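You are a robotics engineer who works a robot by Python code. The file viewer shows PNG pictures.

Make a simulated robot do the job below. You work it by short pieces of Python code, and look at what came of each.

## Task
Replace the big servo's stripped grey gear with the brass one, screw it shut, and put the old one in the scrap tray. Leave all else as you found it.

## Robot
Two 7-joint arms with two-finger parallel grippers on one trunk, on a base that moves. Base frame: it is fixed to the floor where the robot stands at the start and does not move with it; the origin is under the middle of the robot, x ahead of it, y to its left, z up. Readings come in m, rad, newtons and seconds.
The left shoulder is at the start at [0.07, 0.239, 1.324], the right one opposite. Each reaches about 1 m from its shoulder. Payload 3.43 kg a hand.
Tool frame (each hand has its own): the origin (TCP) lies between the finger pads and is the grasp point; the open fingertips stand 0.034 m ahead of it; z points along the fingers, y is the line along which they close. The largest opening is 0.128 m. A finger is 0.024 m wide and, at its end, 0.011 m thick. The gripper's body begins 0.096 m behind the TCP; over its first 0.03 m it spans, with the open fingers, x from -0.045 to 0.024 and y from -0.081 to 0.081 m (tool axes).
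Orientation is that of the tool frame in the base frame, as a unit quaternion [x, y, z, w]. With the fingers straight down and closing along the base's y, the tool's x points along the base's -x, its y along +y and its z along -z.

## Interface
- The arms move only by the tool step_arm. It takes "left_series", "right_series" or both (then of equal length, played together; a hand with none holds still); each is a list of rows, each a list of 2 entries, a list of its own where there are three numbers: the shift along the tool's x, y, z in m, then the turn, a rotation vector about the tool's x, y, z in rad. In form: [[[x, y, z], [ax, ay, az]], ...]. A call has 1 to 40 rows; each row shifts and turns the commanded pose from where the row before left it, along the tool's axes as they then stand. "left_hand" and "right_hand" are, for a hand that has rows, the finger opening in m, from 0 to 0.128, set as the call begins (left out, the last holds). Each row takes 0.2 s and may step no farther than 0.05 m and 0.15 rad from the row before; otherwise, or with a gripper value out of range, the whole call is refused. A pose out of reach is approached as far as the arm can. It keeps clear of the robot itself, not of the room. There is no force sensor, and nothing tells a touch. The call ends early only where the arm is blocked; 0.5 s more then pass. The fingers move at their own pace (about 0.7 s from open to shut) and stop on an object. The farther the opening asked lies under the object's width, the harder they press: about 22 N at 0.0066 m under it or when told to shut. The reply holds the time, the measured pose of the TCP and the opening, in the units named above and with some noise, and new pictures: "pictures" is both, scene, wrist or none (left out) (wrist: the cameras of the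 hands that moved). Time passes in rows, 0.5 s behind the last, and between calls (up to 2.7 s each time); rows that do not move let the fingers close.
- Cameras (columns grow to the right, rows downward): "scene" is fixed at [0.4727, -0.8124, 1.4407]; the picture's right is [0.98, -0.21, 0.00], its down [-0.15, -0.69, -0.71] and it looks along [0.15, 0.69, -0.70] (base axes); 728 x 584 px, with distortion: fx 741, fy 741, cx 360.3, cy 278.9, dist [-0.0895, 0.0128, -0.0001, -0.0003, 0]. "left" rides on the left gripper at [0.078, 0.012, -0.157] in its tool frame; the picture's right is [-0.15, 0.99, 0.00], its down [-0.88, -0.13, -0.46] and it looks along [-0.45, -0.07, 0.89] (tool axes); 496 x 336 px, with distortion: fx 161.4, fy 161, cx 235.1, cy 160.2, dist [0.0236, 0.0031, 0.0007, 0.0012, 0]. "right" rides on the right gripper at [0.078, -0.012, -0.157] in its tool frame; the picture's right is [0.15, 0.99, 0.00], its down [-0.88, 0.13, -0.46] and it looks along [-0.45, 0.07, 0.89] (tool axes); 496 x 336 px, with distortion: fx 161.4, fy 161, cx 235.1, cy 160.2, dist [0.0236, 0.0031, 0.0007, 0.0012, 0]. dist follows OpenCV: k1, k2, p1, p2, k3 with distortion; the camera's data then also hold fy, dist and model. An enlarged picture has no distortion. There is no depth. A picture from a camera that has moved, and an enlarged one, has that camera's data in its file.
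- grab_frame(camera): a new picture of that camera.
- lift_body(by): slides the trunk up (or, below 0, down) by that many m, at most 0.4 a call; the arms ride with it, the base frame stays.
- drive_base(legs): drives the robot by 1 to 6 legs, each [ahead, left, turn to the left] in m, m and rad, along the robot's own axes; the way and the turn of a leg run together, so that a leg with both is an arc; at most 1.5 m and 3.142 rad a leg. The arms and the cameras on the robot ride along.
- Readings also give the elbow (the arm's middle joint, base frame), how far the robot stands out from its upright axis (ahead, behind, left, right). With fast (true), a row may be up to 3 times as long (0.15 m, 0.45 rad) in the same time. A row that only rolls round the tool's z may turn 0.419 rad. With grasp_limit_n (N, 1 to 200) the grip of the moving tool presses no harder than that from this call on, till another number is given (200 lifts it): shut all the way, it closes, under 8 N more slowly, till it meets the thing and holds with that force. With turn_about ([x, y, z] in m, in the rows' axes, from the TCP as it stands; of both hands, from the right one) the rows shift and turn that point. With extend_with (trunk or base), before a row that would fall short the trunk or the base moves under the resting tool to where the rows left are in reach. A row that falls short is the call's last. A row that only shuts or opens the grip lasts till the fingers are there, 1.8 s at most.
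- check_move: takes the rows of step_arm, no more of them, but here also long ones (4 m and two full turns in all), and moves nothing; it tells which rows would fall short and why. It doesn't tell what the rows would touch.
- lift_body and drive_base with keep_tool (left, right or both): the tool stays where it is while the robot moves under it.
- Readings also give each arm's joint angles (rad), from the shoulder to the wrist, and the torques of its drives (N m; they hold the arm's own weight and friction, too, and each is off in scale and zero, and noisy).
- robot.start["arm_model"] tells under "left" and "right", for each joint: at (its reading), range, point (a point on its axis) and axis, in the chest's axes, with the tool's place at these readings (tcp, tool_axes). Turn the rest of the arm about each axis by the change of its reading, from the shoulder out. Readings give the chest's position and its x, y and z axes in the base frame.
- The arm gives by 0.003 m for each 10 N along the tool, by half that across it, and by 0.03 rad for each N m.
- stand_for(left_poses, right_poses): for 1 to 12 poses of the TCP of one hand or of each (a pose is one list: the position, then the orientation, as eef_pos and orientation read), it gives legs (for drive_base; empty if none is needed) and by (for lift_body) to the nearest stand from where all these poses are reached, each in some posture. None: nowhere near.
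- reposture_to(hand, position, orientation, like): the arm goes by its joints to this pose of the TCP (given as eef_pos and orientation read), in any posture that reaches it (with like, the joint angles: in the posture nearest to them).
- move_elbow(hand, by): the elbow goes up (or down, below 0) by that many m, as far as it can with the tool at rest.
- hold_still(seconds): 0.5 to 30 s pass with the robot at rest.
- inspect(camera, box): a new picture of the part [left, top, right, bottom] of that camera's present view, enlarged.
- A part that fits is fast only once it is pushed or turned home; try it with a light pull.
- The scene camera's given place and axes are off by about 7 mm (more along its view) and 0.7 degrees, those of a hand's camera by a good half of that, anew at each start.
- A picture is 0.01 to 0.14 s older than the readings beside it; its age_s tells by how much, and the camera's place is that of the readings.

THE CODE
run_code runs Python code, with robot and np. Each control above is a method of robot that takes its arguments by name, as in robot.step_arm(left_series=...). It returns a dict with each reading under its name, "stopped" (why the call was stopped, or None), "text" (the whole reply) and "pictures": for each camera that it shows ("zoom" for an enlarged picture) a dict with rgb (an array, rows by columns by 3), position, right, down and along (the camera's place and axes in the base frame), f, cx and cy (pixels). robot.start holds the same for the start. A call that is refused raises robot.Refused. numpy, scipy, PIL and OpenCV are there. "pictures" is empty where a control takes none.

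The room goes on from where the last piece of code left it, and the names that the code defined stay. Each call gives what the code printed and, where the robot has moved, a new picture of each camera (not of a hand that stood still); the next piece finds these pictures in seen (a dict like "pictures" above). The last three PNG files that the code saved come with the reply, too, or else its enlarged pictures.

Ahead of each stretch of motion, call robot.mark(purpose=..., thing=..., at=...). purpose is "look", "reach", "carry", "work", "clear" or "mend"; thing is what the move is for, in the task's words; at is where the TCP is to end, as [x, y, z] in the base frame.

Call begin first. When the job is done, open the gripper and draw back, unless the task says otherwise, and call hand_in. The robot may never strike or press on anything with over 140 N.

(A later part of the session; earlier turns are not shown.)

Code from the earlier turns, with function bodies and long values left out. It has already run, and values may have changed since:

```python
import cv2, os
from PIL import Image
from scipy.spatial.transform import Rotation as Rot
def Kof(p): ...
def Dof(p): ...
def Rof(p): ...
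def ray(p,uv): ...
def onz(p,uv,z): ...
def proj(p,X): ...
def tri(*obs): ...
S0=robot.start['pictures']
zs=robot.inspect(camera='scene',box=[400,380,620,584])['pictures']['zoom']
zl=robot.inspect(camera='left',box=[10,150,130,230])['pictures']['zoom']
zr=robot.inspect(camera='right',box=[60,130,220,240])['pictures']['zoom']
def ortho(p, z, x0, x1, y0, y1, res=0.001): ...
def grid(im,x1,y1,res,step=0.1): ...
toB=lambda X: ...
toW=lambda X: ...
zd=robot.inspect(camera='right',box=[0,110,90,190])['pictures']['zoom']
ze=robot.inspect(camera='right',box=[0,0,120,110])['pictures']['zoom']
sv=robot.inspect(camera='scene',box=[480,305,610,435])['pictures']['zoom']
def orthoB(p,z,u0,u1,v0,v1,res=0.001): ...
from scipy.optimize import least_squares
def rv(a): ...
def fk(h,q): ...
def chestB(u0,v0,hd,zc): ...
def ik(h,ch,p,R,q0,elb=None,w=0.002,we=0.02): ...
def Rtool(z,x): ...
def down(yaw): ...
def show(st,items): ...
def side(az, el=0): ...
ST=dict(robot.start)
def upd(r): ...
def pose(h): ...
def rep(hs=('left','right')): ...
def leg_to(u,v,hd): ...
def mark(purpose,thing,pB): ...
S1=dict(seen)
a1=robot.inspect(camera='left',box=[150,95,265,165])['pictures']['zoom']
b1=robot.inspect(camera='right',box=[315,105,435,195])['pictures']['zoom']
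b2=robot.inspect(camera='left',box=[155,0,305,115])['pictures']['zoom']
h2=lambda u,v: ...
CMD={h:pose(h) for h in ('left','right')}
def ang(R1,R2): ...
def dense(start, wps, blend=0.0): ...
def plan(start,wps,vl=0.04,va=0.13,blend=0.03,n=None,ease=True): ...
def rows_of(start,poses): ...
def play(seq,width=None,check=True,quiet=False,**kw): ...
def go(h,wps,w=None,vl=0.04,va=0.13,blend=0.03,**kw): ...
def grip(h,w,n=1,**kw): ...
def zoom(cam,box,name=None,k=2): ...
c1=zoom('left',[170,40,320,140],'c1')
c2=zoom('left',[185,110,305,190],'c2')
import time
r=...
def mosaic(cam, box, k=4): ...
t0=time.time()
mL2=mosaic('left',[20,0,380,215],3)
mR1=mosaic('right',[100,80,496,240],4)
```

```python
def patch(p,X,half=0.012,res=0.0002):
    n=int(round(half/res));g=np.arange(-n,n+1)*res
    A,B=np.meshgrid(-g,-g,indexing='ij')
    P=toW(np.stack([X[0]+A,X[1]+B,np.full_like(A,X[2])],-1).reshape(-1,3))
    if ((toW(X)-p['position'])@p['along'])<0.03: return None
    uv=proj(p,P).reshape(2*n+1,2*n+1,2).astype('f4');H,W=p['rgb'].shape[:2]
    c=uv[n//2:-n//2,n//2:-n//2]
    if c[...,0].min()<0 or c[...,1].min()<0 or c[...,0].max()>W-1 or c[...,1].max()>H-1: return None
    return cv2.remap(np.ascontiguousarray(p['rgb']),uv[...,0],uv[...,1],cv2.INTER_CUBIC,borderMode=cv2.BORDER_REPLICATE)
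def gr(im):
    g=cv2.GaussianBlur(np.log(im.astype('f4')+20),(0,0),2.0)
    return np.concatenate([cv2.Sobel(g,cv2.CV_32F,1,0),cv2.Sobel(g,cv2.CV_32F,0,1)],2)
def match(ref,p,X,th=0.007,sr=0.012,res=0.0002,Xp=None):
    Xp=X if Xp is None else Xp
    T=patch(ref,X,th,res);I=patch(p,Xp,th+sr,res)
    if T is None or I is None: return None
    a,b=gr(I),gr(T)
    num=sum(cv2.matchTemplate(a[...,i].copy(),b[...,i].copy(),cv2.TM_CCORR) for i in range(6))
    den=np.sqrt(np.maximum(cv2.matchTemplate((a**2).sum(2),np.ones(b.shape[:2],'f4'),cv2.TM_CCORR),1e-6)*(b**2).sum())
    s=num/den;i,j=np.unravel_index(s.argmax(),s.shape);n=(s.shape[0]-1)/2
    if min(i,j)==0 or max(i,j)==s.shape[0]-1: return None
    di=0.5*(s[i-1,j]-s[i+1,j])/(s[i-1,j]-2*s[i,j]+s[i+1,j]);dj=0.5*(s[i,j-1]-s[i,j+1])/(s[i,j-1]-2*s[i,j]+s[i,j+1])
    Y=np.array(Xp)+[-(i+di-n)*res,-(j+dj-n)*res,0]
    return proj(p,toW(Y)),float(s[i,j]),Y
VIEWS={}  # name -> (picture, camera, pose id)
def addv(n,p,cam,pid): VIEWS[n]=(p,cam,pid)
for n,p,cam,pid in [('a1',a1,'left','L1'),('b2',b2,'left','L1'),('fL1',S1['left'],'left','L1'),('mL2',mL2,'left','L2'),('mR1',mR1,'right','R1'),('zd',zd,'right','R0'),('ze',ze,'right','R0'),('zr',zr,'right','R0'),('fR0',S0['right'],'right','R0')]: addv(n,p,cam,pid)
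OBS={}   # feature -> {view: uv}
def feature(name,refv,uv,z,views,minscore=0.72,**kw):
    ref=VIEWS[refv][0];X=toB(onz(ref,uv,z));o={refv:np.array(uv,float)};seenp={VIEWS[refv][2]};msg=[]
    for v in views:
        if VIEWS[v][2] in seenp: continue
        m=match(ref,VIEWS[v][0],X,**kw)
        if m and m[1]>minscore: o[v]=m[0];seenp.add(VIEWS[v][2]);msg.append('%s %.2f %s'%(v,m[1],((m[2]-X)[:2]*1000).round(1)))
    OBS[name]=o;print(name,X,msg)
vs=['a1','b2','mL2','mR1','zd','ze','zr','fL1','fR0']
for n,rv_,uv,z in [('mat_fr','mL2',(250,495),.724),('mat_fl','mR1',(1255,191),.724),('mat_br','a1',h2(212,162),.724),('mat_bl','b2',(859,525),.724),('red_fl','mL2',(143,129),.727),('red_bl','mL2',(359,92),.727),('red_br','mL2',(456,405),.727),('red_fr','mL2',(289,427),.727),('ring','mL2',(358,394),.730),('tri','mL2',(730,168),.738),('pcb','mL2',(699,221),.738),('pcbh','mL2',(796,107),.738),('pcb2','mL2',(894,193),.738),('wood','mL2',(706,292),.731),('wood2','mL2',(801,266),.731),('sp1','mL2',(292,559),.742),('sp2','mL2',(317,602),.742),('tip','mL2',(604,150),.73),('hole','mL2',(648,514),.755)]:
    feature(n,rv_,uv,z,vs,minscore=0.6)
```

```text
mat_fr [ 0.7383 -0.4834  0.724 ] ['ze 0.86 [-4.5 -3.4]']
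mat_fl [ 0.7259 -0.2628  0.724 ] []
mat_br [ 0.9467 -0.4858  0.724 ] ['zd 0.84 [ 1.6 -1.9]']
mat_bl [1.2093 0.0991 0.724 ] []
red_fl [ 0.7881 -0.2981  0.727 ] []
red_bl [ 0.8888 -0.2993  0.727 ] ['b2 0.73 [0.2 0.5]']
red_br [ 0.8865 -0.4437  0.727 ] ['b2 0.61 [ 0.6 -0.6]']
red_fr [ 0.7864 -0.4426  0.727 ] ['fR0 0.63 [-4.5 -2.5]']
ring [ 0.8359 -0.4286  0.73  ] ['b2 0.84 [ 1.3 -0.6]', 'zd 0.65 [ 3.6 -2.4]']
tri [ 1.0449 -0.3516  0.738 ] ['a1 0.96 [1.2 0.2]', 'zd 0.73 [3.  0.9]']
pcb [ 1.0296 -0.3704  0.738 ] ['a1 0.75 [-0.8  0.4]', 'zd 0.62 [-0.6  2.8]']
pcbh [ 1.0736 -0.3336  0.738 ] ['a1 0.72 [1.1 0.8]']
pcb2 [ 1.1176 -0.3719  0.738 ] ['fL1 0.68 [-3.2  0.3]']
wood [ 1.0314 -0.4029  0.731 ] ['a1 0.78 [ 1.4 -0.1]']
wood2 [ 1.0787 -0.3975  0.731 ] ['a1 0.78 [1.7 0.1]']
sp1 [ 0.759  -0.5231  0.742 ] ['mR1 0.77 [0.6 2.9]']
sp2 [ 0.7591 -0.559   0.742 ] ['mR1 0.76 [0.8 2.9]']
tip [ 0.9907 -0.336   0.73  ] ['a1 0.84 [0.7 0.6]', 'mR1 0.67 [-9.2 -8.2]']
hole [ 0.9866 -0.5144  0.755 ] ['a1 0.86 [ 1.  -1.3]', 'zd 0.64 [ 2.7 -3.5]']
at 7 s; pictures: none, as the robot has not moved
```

```python
addv('b1',b1,'right','R1')
OBS['mat_bl']={'b2':h2(859,525),'b1':h2(554,605)}
OBS['mat_br']['b2']=h2(169,635);OBS['mat_br'].pop('a1')
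OBS['mat_fr']['b1']=h2(285,90)
OBS['mat_fl']={'b1':h2(840,171),'mL2':(6,27)};OBS.pop('mat_fl')
OBS['red_fl']['b1']=h2(675,277);OBS['red_bl']['b1']=h2(542,490);OBS['red_br']['b1']=h2(230,450);OBS['red_fr']['b1']=h2(332,231)
OBS['red_fr'].pop('fR0');OBS['pcb2'].pop('fL1');OBS['tip'].pop('mR1')
OBS['red_br']['zd']=(355,69);OBS['wood']['zd']=(346,241);OBS['wood2']['zd']=(330,289)
OBS['pinL']={'mL2':(205,125),'b2':h2(686,81),'b1':h2(647,420)}
OBS['pinR']={'mL2':(313,367),'b2':h2(292,157),'b1':h2(417,391),'zd':(404,66)}
OBS['band']={'a1':h2(844,264),'mL2':proj(mL2,onz(c1,(379,143),0.73)),'zd':(439,253)}
OBS['neck']={'a1':h2(487,323),'mL2':proj(mL2,onz(c1,(433,551),0.73)),'zd':(316,192)}
addv('zs',zs,'scene','S');addv('zl',zl,'left','L0');addv('sv',sv,'scene','S')
OBS['hub']={'zs':(419,378),'zl':(124,214),'mR1':(1435,408)}
OBS['mpin']={'zs':(188,78),'zl':(276,134)}
OBS['pl_fr']={'zs':(341,66),'zl':(396,202)}
CAL={c:np.zeros(6) for c in('left','right','scene')}
def corr(p,cam=None,x=None,e=None):
    cam=cam or p['cam'];x=CAL[cam] if x is None else x
    if e is not None: x=x+e
    R=Rof(p);u_,_,vt=np.linalg.svd(R);R=u_@vt
    q=dict(p);q['position']=np.array(p['position'])+R@x[:3];R2=R@rv(x[3:]);q['right'],q['down'],q['along']=R2.T
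    return q
def nrm(p,uv): return cv2.undistortPointsIter(np.array([[uv]],float),Kof(p),Dof(p),None,None,(3,50,1e-10))[0,0]
from scipy.sparse import lil_matrix
def BA(extra=None,verbose=True,sp=0.0004,sr=0.0012):
    names=[n for n in OBS if len({VIEWS[v][2] for v in OBS[n]})>=2]
    pids=sorted({VIEWS[v][2] for n in names for v in OBS[n]}-{'S'});cams=['left','right','scene']
    X0=[tri(*[(corr(VIEWS[v][0],VIEWS[v][1]),uv) for v,uv in OBS[n].items()])[0] for n in names]
    ob=[(i,v,nrm(VIEWS[v][0],uv),max(1.2/VIEWS[v][0]['f'],0.0003 if VIEWS[v][1]=='scene' else 0.0012)) for i,n in enumerate(names) for v,uv in OBS[n].items()]
    used=sorted({o[1] for o in ob})
    def un(x): return dict(zip(cams,x[:18].reshape(3,6))),dict(zip(pids,x[18:18+6*len(pids)].reshape(-1,6))),x[18+6*len(pids):].reshape(-1,3)
    def f(x):
        C,E,X=un(x);r=[];pc={}
        for v in used:
            p,cam,pid=VIEWS[v];q=corr(p,cam,C[cam],E.get(pid));pc[v]=(q['position'],Rof(q))
        for i,v,n,s in ob:
            c=(X[i]-pc[v][0])@pc[v][1];r.append((c[:2]/c[2]-n)/s)
        for c in cams: r.append(C[c]/([.004,.004,.007,.007,.007,.007] if c=='scene' else [.0025,.0025,.004,.004,.004,.004]))
        for k in pids: r.append(E[k]/([sp]*3+[sr]*3))
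        if extra: r.append(np.atleast_1d(extra(C,{n:toB(x_) for n,x_ in zip(names,X)})))
        return np.concatenate(r)
    x0=np.concatenate([CAL[c] for c in cams]+[np.zeros(6*len(pids))]+X0)
    s=least_squares(f,x0,loss='soft_l1',f_scale=2.0,x_scale=0.001,max_nfev=40)
    C,E,X=un(s.x);cov=np.linalg.inv(s.jac.T@s.jac);sd=np.sqrt(np.diag(cov));sC,sE,sX=un(sd)
    if verbose:
        for c in cams: print(c,(C[c]*1000).round(1),'+-',(sC[c]*1000).round(1))
        for k in pids: print(k,(E[k]*1000).round(1))
        res=s.fun[:2*len(ob)].reshape(-1,2)
        for i,n in enumerate(names): print(n,toB(X[i]),'sdz',round(sX[i][2]*1000,1),{o[1]:round(float(np.linalg.norm(res[j])),1) for j,o in enumerate(ob) if o[0]==i})
    return C,E,{n:toB(x_) for n,x_ in zip(names,X)}
def ex1(C,X): return [(X['mat_fr'][2]-X['mat_br'][2])/3e-4,(X['mat_bl'][2]-X['mat_br'][2])/3e-4]+[(X[a][2]-X['red_br'][2])/5e-4 for a in('red_fl','red_bl','red_fr')]
C,E,XB=BA(ex1)
```

```text
left [ 1.5 -0.6 -2.6  0.1 -0.9 -0.6] +- [1.  1.5 2.5 2.9 2.9 2.2]
right [ 3.   0.8  2.6 -0.9 -0.8  9.4] +- [1.6 1.7 2.5 2.8 1.8 1.5]
scene [ 3.6  1.  -2.7 -3.2  9.7 -1.2] +- [3.8 3.5 6.3 4.4 4.7 5.5]
L0 [-0.   0.1 -0.  -0.3 -0.2 -0.3]
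L1 [ 0.  -0.1  0.   0.4 -0.1  0.6]
L2 [ 0.   0.1 -0.  -0.1  0.2 -0.3]
R0 [ 0.1 -0.1 -0.   0.5  0.4  0.2]
R1 [-0.   0.1  0.1 -0.6 -0.5  0.3]
mat_fr [ 0.7307 -0.486   0.7174] sdz 2.8 {'mL2': 0.3, 'ze': 0.3, 'b1': 0.5}
mat_br [ 0.9462 -0.4884  0.7174] sdz 2.8 {'zd': 0.2, 'b2': 0.2}
mat_bl [ 0.9475 -0.2522  0.7174] sdz 2.8 {'b2': 0.1, 'b1': 0.2}
red_fl [ 0.7824 -0.2944  0.7206] sdz 2.8 {'mL2': 0.1, 'b1': 0.2}
red_bl [ 0.8866 -0.2957  0.7206] sdz 2.8 {'mL2': 0.1, 'b2': 0.4, 'b1': 0.8}
red_br [ 0.8846 -0.4447  0.7206] sdz 2.7 {'mL2': 0.4, 'b2': 0.4, 'b1': 0.5, 'zd': 0.6}
red_fr [ 0.781  -0.4441  0.7206] sdz 2.8 {'mL2': 0.7, 'b1': 1.1}
ring [ 0.8345 -0.4285  0.7277] sdz 2.8 {'mL2': 0.2, 'b2': 0.2, 'zd': 0.0}
tri [ 1.0475 -0.3499  0.7328] sdz 3.3 {'mL2': 0.7, 'a1': 0.3, 'zd': 1.7}
pcb [ 1.032  -0.3691  0.7287] sdz 3.2 {'mL2': 0.9, 'a1': 1.2, 'zd': 0.6}
pcbh [ 1.0782 -0.3307  0.7295] sdz 5.2 {'mL2': 0.1, 'a1': 0.1}
wood [ 1.0355 -0.4036  0.7183] sdz 3.3 {'mL2': 1.0, 'a1': 1.7, 'zd': 1.0}
wood2 [ 1.0837 -0.3971  0.7227] sdz 3.5 {'mL2': 0.6, 'a1': 0.5, 'zd': 1.0}
sp1 [ 0.7631 -0.5201  0.7469] sdz 2.8 {'mL2': 0.0, 'mR1': 0.0}
sp2 [ 0.7631 -0.5556  0.7468] sdz 2.8 {'mL2': 0.0, 'mR1': 0.0}
tip [ 0.9919 -0.3334  0.723 ] sdz 4.1 {'mL2': 0.1, 'a1': 0.1}
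hole [ 0.9879 -0.519   0.7481] sdz 3.0 {'mL2': 0.5, 'a1': 0.5, 'zd': 0.7}
pinL [ 0.834  -0.3053  0.7526] sdz 2.8 {'mL2': 0.2, 'b2': 0.2, 'b1': 0.0}
pinR [ 0.8336 -0.4054  0.7526] sdz 2.7 {'mL2': 0.6, 'b2': 0.6, 'b1': 0.1, 'zd': 1.4}
band [ 0.9915 -0.3437  0.7233] sdz 3.1 {'a1': 0.5, 'mL2': 0.2, 'zd': 0.7}
neck [ 0.9906 -0.4295  0.7305] sdz 3.1 {'a1': 0.4, 'mL2': 0.5, 'zd': 1.2}
hub [ 0.8861 -0.0022  0.7384] sdz 2.9 {'zs': 0.1, 'zl': 0.3, 'mR1': 0.6}
mpin [0.7683 0.0865 0.7492] sdz 2.8 {'zs': 0.1, 'zl': 0.2}
pl_fr [0.8241 0.1375 0.7208] sdz 2.9 {'zs': 0.1, 'zl': 0.1}
at 7 s; pictures: none, as the robot has not moved
```

```python
CAL.update(C)
ax=np.array([0.01,1,-0.072]);ax/=np.linalg.norm(ax)
zz=np.array([0,0,-1.])-ax*(-ax[2]);zz/=np.linalg.norm(zz)
Rpick=Rtool(zz,ax);G=np.array([0.9903,-0.447,0.7315]);Ppick=G-0.024*zz+[0.0005,0.001,0]
print(Ppick,Rpick)
mark('reach','screwdriver',Ppick)
go('left',[(Ppick,Rpick)],vl=0.025)
pre=zoom('left',[160,60,330,215],'pre')
```

```text
[ 0.9908 -0.4443  0.7554] [[ 0.01    1.     -0.0007]
 [ 0.9974 -0.01   -0.0718]
 [-0.0718  0.     -0.9974]]
left rows 4 err mm [ 0.3 -0.6 -1.2] rot [ 0.0038 -0.0005  0.0037]
t 8.8 stopped None
left p [ 0.9911 -0.4448  0.7542] z [ 0.    -0.068 -0.998] x [ 0.006  0.998 -0.068] w 0.0519 elb [ 0.791 -0.158  1.056] 
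   q [0.876, 0.017, -1.285, 1.073, 0.88, -1.384, -0.574] tau [27.9, -4.13, 6.75, 6.02, 0.06, 0.06, 0.11]
at 9 s; pictures: scene, left, pre.png
```

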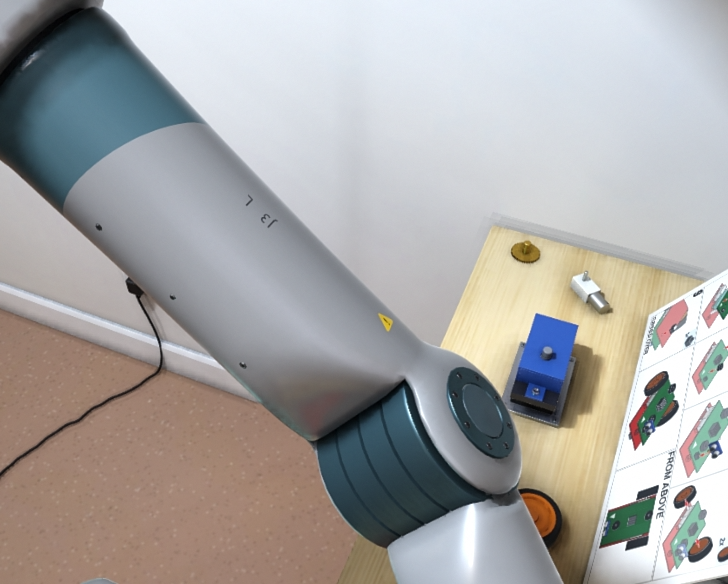

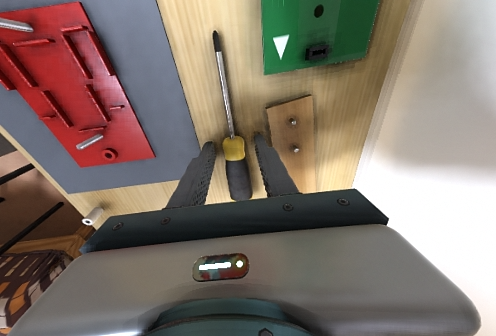

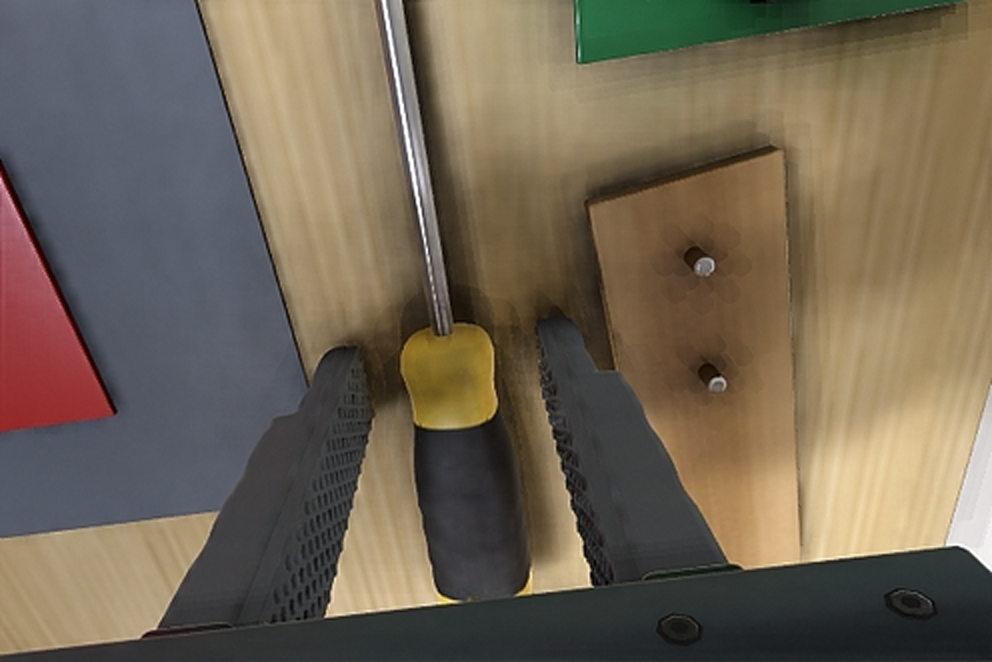

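```python
mL3=mosaic('left',[0,0,400,215],3);addv('mL3',mL3,'left','L3')
grip('left',0.0)
post=zoom('left',[140,20,340,200],'post')
```

```text
left rows 1 err mm [ 0.2 -0.6 -1.3] rot [ 0.0038 -0.0005  0.0037]
t 9.3 stopped None
left p [ 0.991  -0.4449  0.7541] z [ 0.    -0.068 -0.998] x [ 0.006  0.998 -0.068] w 0.0269 elb [ 0.791 -0.158  1.056] 
   q [0.876, 0.017, -1.285, 1.073, 0.88, -1.384, -0.574] tau [27.91, -4.88, 6.79, 6.05, 0.28, 0.04, 0.07]
at 9 s; pictures: scene, left, post.png
```

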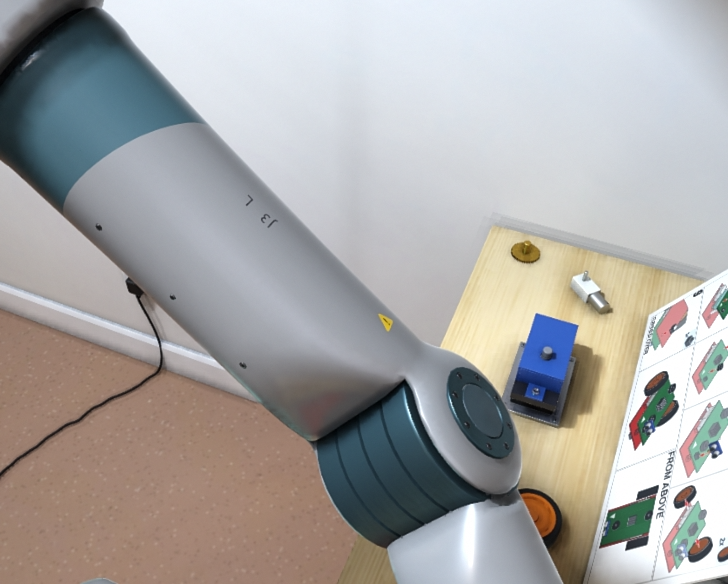

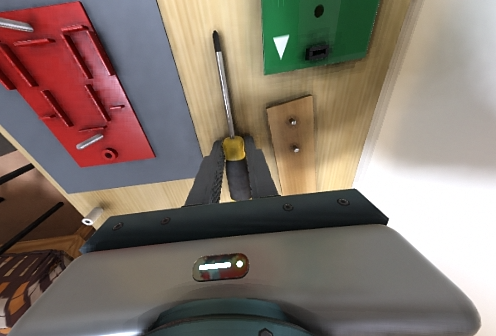

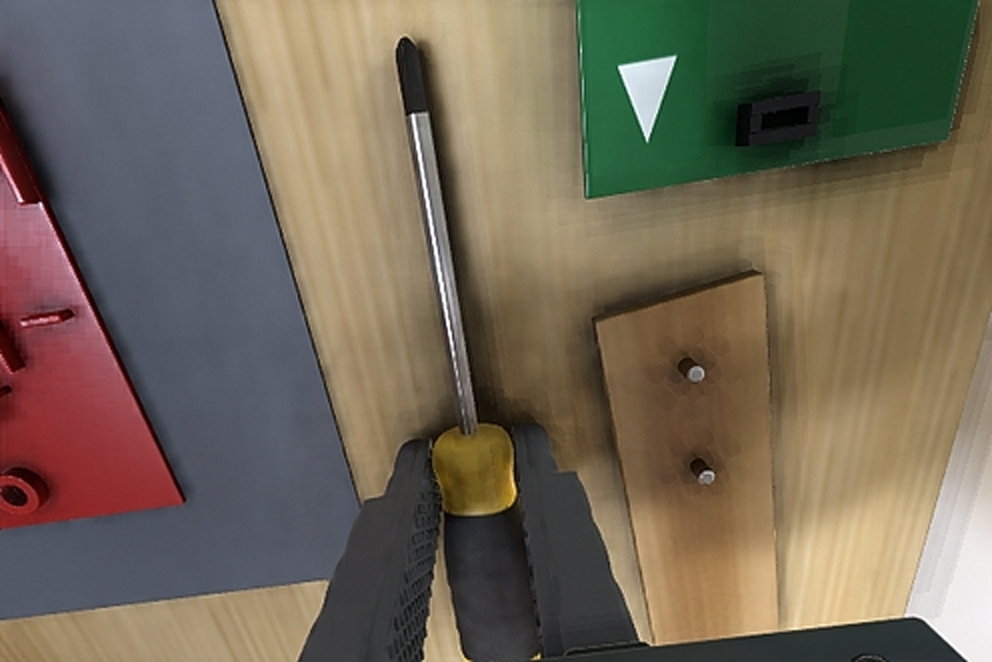

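```python
GH=np.array([0.86,-0.44,0.92]);RH=side(-75);PH=GH-0.024*RH[:,2]
wl=[(Ppick+[0,0,0.05],Rpick),(PH,RH)]
wr=[([0.79,-0.66,1.065],down(5)),(GH+[0,0,0.145],down(15))]
pl=plan(CMD['left'],wl);pr=plan(CMD['right'],wr,n=len(pl))
tipT=np.array([0.117,0,0.024])
print([round(float((p+R@tipT)[2]),3) for p,R in pl])
mark('carry','screwdriver',PH)
play({'left':pl,'right':pr},{'right':0.055});
```

```text
[0.743, 0.77, 0.767, 0.764, 0.761, 0.76, 0.76, 0.762, 0.765, 0.77, 0.777, 0.786, 0.797, 0.803]
left rows 14 err mm [-1.1 -0.6  1. ] rot [0.0015 0.004  0.0044]
right rows 14 err mm [-2.1  0.2  2. ] rot [0.0036 0.0017 0.0013]
t 13.6 stopped None
left p [ 0.8527 -0.4174  0.921 ] z [ 0.263 -0.965 -0.002] x [-0.004  0.001 -1.   ] w 0.0266 elb [0.535 0.031 0.933] 
   q [0.129, 0.442, -0.707, 1.826, 1.897, -0.555, -1.464] tau [14.54, 3.7, 4.92, 9.12, 0.72, 0.17, 0.1]
right p [ 0.8579 -0.4398  1.067 ] z [-0.002  0.004 -1.   ] x [-0.966 -0.26   0.001] w 0.0555 elb [ 0.844 -0.777  1.264] 
   q [1.412, 0.464, -1.436, 2.124, 1.478, -1.695, 1.372] tau [23.45, 2.09, 9.47, -0.78, -0.09, 0.11, -0.03]
at 14 s; pictures: scene, right, left
```

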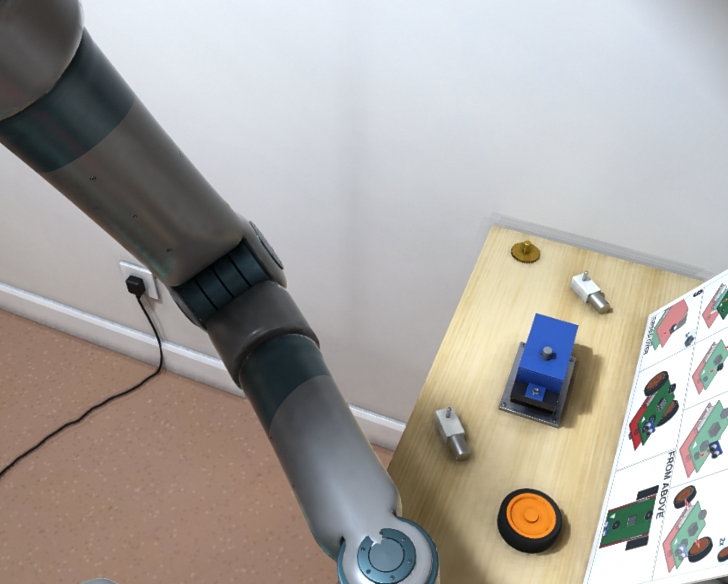

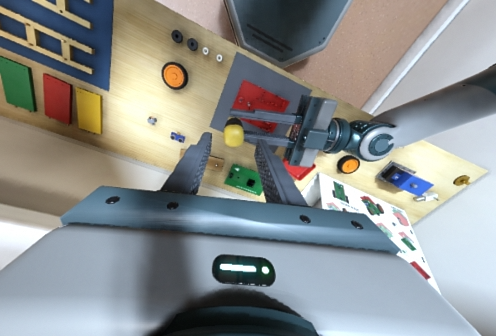

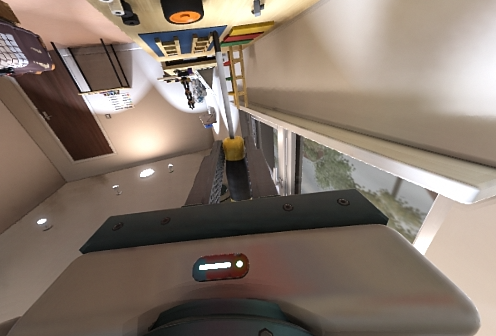

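```python
hR=zoom('right',[185,95,305,175],'hR');hL=zoom('left',[140,20,340,200],'hL')
def inT(p,h):
    # camera in the tool frame of hand h (readings of the picture)
    st=p['st'];P=np.array(st[h+'_eef_pos']);R=Rot.from_quat(st[h+'_orientation']).as_matrix()
    q=corr(p);q['position']=R.T@(q['position']-P)
    for k in('right','down','along'): q[k]=R.T@q[k]
    return q
def onplane(p,uv,axis,val):
    o,d=ray(p,uv);return o+d*(val-o[axis])/d[axis]
q=inT(post,'left');print(q['position'],q['along'])
for n,uv in dict(tip=(404,38),neck=(468,433)).items(): print(n,onplane(q,uv,2,0.024))
pL,RL=pose('left')
im=hR['rgb'].copy()
for s in (0.117,0.018,0,-0.03,-0.087):
    uv=proj(corr(hR),toW(pL+RL@[s,0,0.024]));print(s,uv);cv2.circle(im,tuple(int(a) for a in uv),3,(255,0,0),-1)
Image.fromarray(im).save('hR.png')
mR2=mosaic('right',[100,0,496,240],4);addv('mR2',mR2,'right','R2');Image.fromarray(mR2['rgb']).save('m2.png')
```

```text
[ 0.0801  0.0135 -0.1603] [-0.452  -0.0674  0.8895]
tip [0.119  0.0005 0.024 ]
neck [0.016  0.0002 0.024 ]
0.117 [403.1238 143.8148]
0.018 [401.2202 225.2556]
0 [400.7554 245.1433]
-0.03 [399.861  283.4053]
-0.087 [397.5799 381.0022]
at 14 s; pictures: hL.png, hR.png, m2.png
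```

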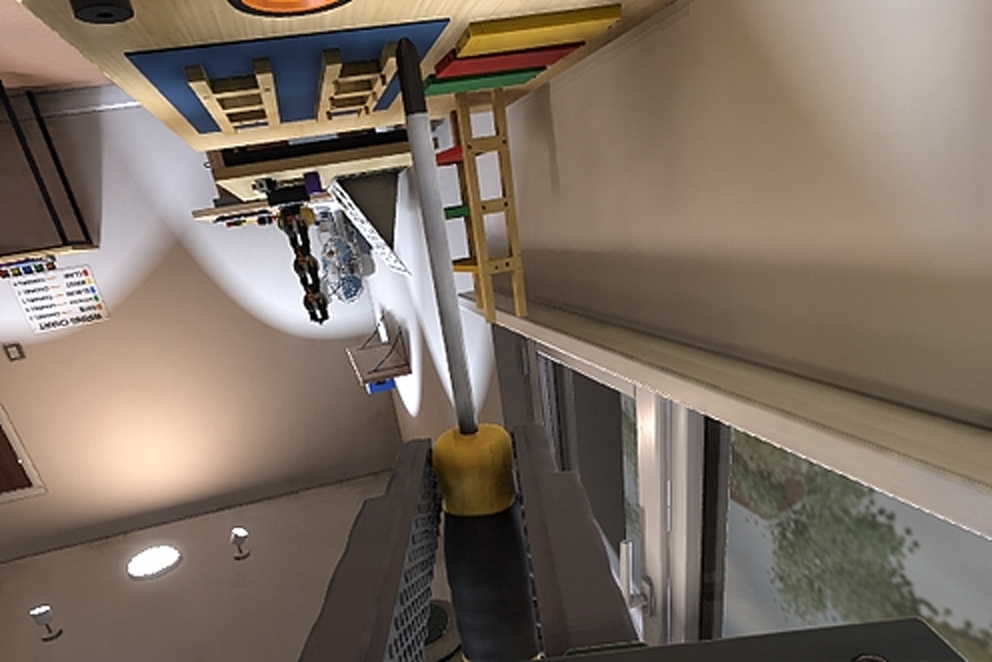

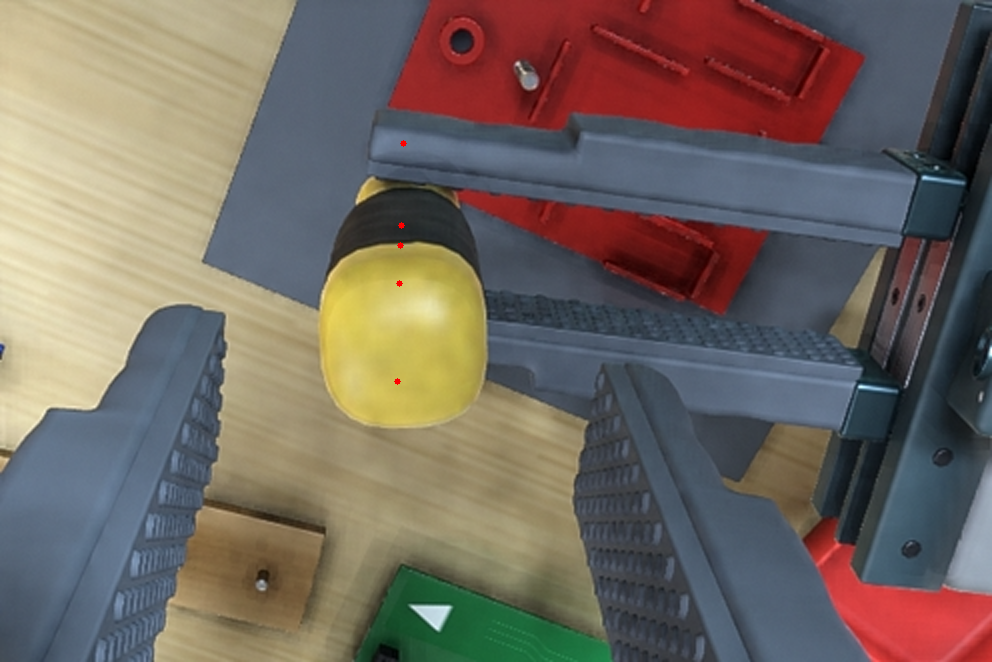

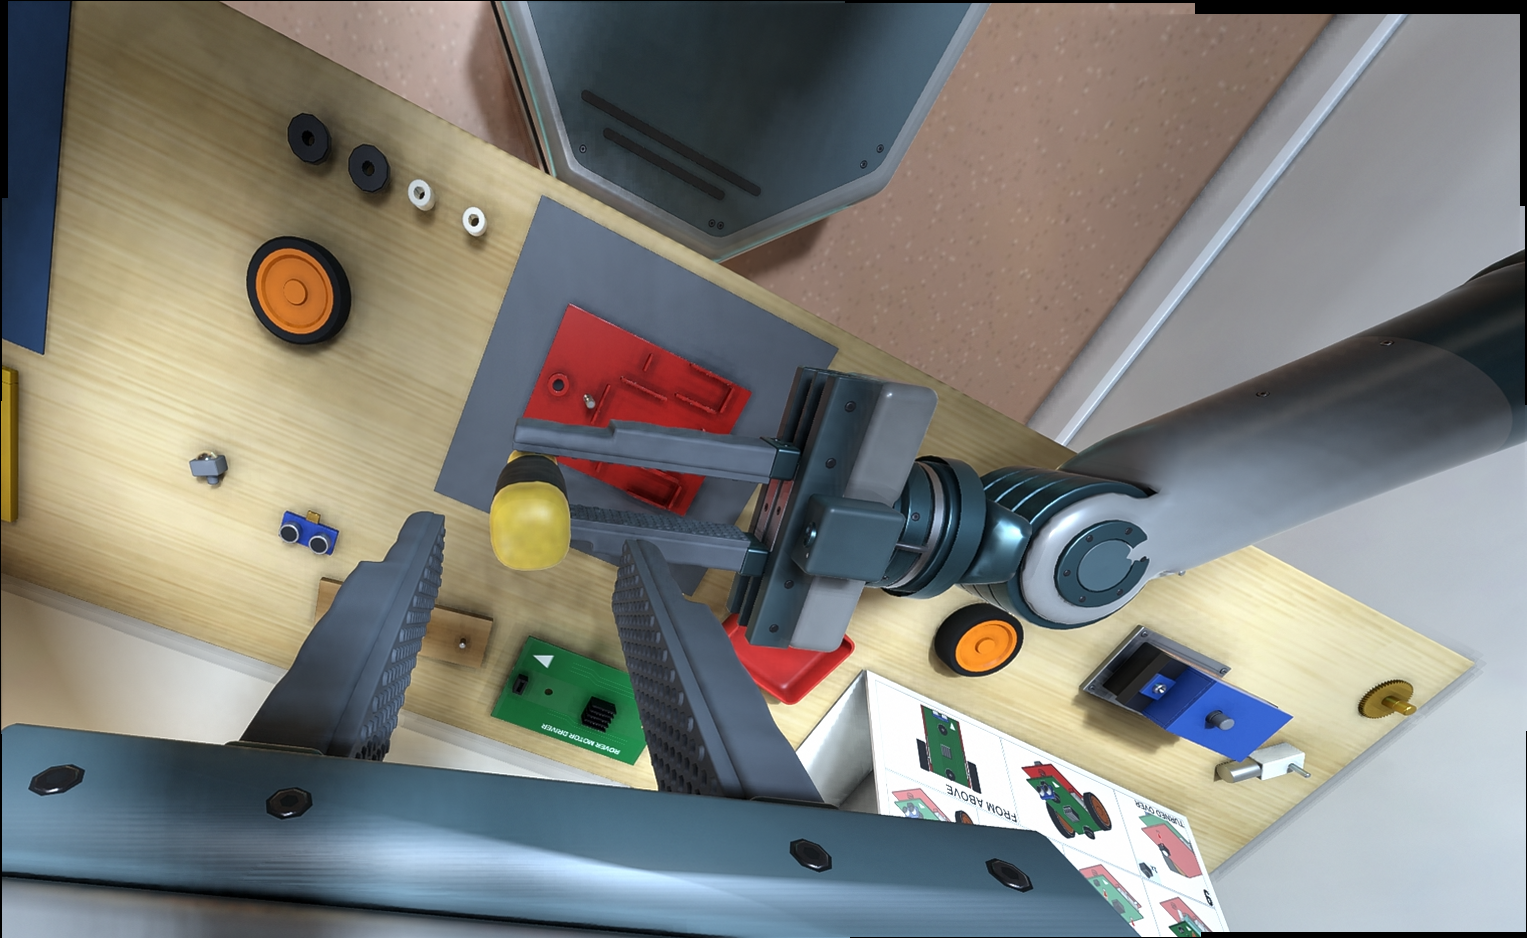

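```python
axp=pL+RL@[-0.055,0,0.0235];print(axp)
PT=axp+[0.0015,-0.0002,-0.001]
mark('reach','screwdriver handle',PT)
go('right',[(PT,down(15))],vl=0.03)
pR,RR=pose('right');print('axis in right tool',RR.T@(pL+RL@[-0.055,0,0.0235]-pR),RR.T@RL[:,0])
hR2=zoom('right',[165,85,315,205],'hR2');hL2=zoom('left',[160,90,320,210],'hL2')
```

```text
[ 0.8591 -0.4401  0.9759]
right rows 5 err mm [ 0.5 -0.1  1.5] rot [ 0.0018  0.0008 -0.0007]
t 15.1 stopped None
right p [ 0.8611 -0.4405  0.9764] z [-0.001  0.002 -1.   ] x [-0.966 -0.258  0.   ] w 0.0555 elb [ 0.832 -0.777  1.207] 
   q [1.271, 0.466, -1.531, 2.07, 1.288, -1.613, 1.323] tau [22.62, 1.88, 9.0, 1.39, -0.16, 0.19, 0.01]
axis in right tool [0.0018 0.0008 0.0005] [0.0031 0.0005 1.    ]
at 15 s; pictures: scene, right, hR2.png, hL2.png
```

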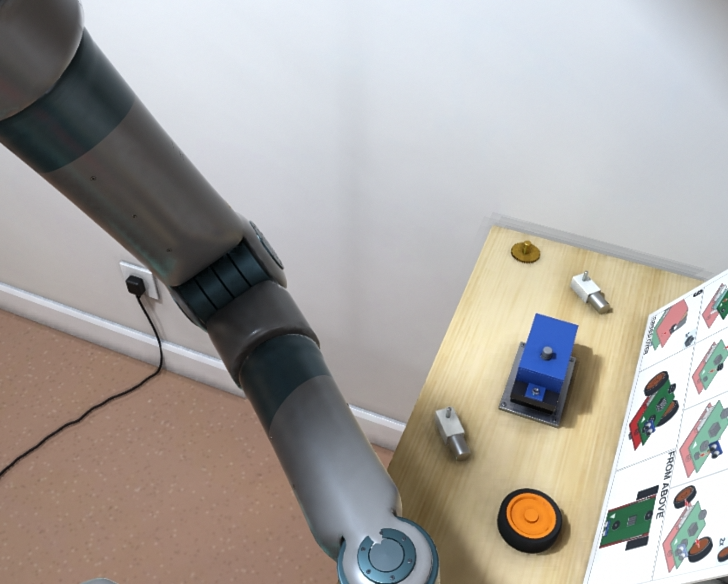

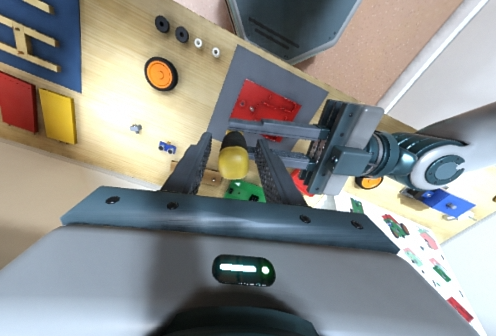

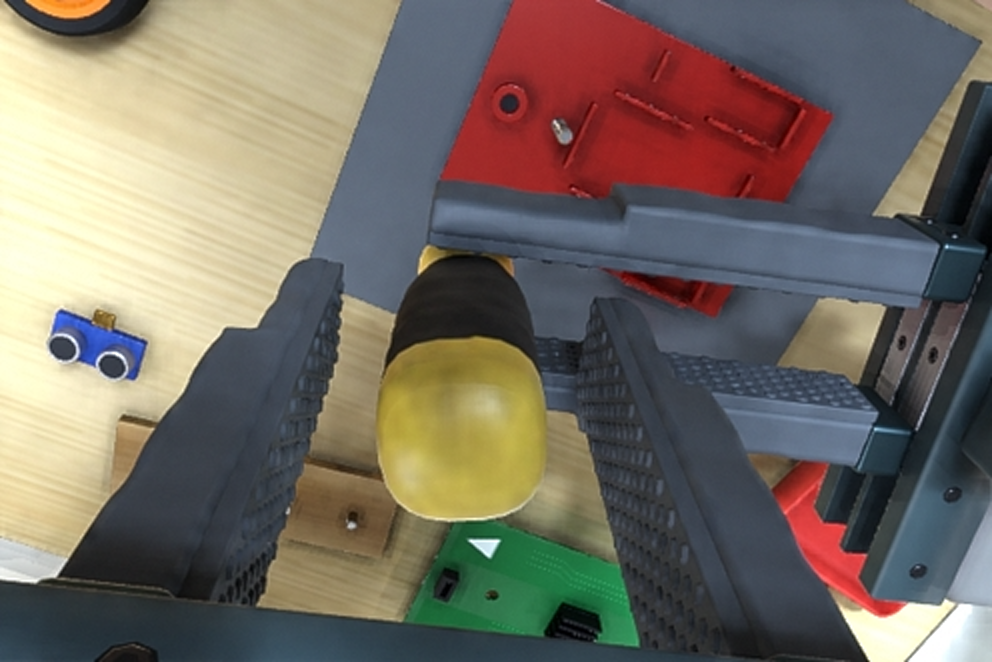

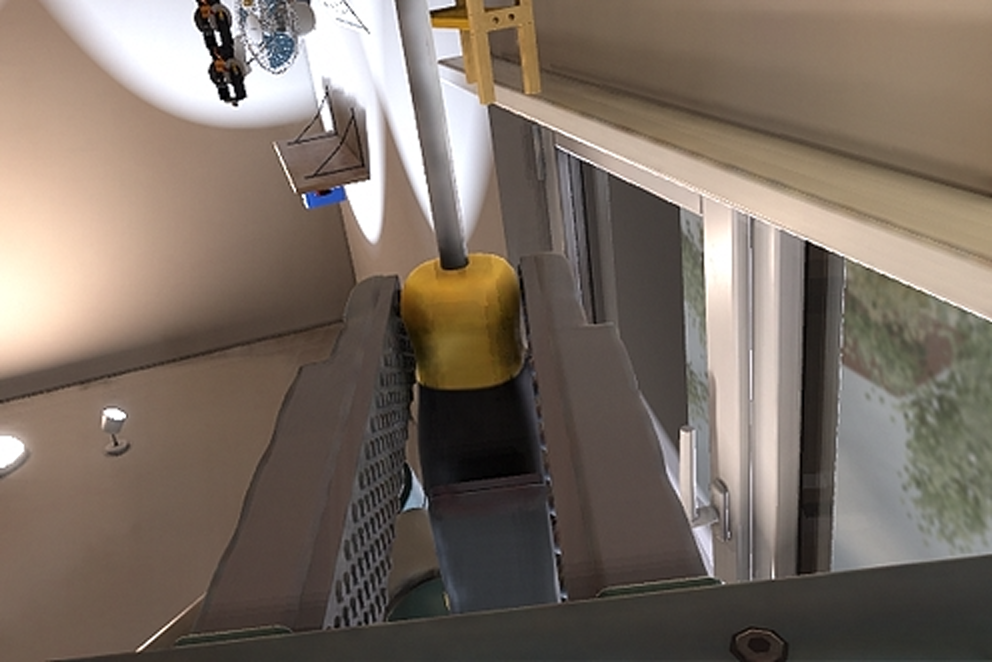

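```python
go('right',[(CMD['right'][0]+RR@[0.0020,0.0005,0],down(15))])
pR,RR=pose('right');pL,RL=pose('left');print('axis in right tool',RR.T@(pL+RL@[-0.055,0,0.0235]-pR),RR.T@RL[:,0])
grip('right',0.0)
HAND=dict(L=pose('left'),R=pose('right'),cL=CMD['left'],cR=CMD['right'])
rep()
hR3=zoom('right',[165,85,315,205],'hR2');hL3=zoom('left',[140,20,340,200],'hL2')
```

```text
right rows 1 err mm [-0.1 -0.1  1.5] rot [ 0.0045 -0.0001 -0.0007]
t 15.6 stopped None
right p [ 0.8584 -0.4405  0.9764] z [ 0.     0.004 -1.   ] x [-0.966 -0.258 -0.001] w 0.0555 elb [ 0.829 -0.78   1.207] 
   q [1.271, 0.468, -1.531, 2.077, 1.286, -1.613, 1.33] tau [22.55, 1.99, 9.12, 1.28, -0.2, 0.02, 0.04]
axis in right tool [-0.0007  0.0002  0.0004] [ 0.0036 -0.0026  1.    ]
right rows 1 err mm [-0.1 -0.5  1.5] rot [ 0.0018  0.0008 -0.0007]
t 16.1 stopped None
right p [ 0.8584 -0.4408  0.9764] z [-0.001  0.002 -1.   ] x [-0.966 -0.258  0.   ] w 0.029 elb [ 0.829 -0.78   1.207] 
   q [1.271, 0.468, -1.531, 2.077, 1.286, -1.613, 1.328] tau [22.79, 1.69, 9.48, 0.98, 0.01, 0.1, -0.07]
t 16.1 stopped None
left p [ 0.8527 -0.4174  0.921 ] z [ 0.262 -0.965 -0.002] x [-0.003  0.001 -1.   ] w 0.0266 elb [0.535 0.031 0.933] 
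   q [0.129, 0.442, -0.707, 1.826, 1.897, -0.555, -1.464] tau [13.6, 3.72, 5.45, 9.21, 0.82, -0.04, -0.11]
right p [ 0.8584 -0.4408  0.9764] z [-0.001  0.002 -1.   ] x [-0.966 -0.258  0.   ] w 0.029 elb [ 0.829 -0.78   1.207] 
   q [1.271, 0.468, -1.531, 2.077, 1.286, -1.613, 1.328] tau [22.79, 1.69, 9.48, 0.98, 0.01, 0.1, -0.07]
at 16 s; pictures: scene, right, hR2.png, hL2.png
```

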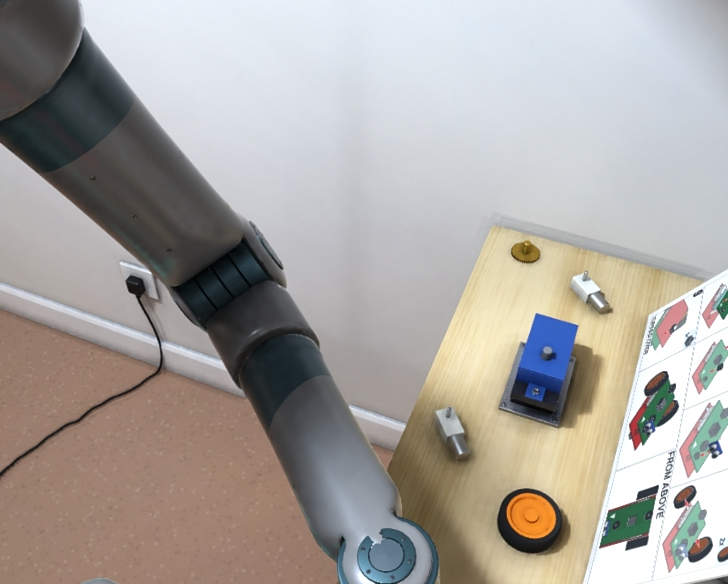

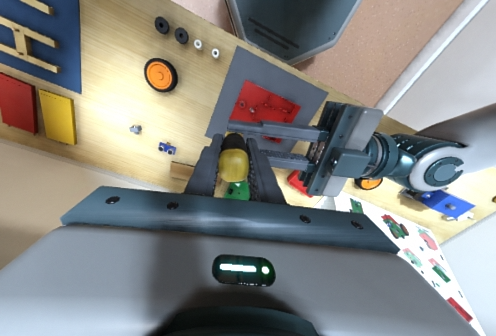

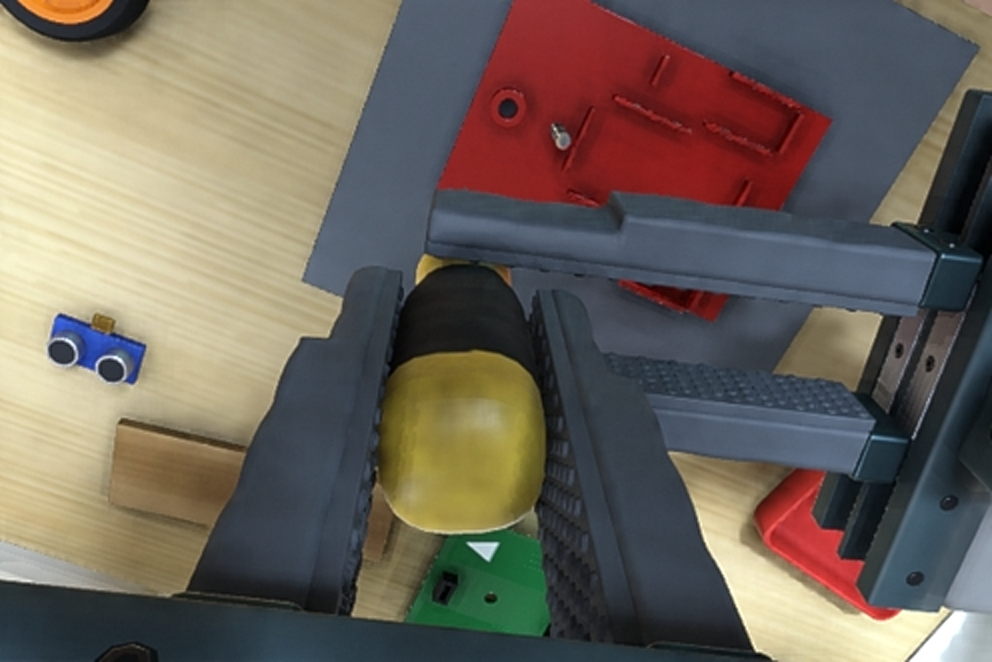

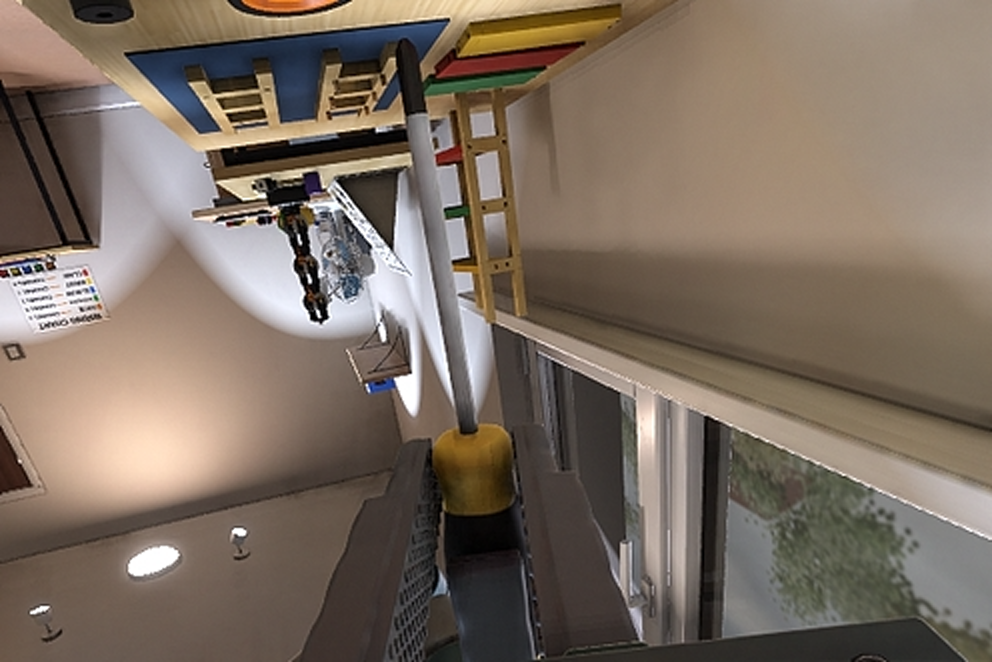

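```python
mS=mosaic('scene',[400,200,728,584],4);addv('mS',mS,'scene','S')
def crop(p,box,name,k=3):
    l,t,r,b=box;im=cv2.resize(p['rgb'][t:b,l:r],None,fx=k,fy=k,interpolation=cv2.INTER_CUBIC);Image.fromarray(im).save(name+'.png')
    return lambda u,v:((u+.5)/k-.5+l,(v+.5)/k-.5+t)
cA=crop(mR2,(1060,600,1500,820),'cA',3)
Image.fromarray(mS['rgb']).save('mS.png');print(mS['rgb'].shape)
```

```text
(1531, 1324, 3)
at 16 s; pictures: cA.png, mS.png
```

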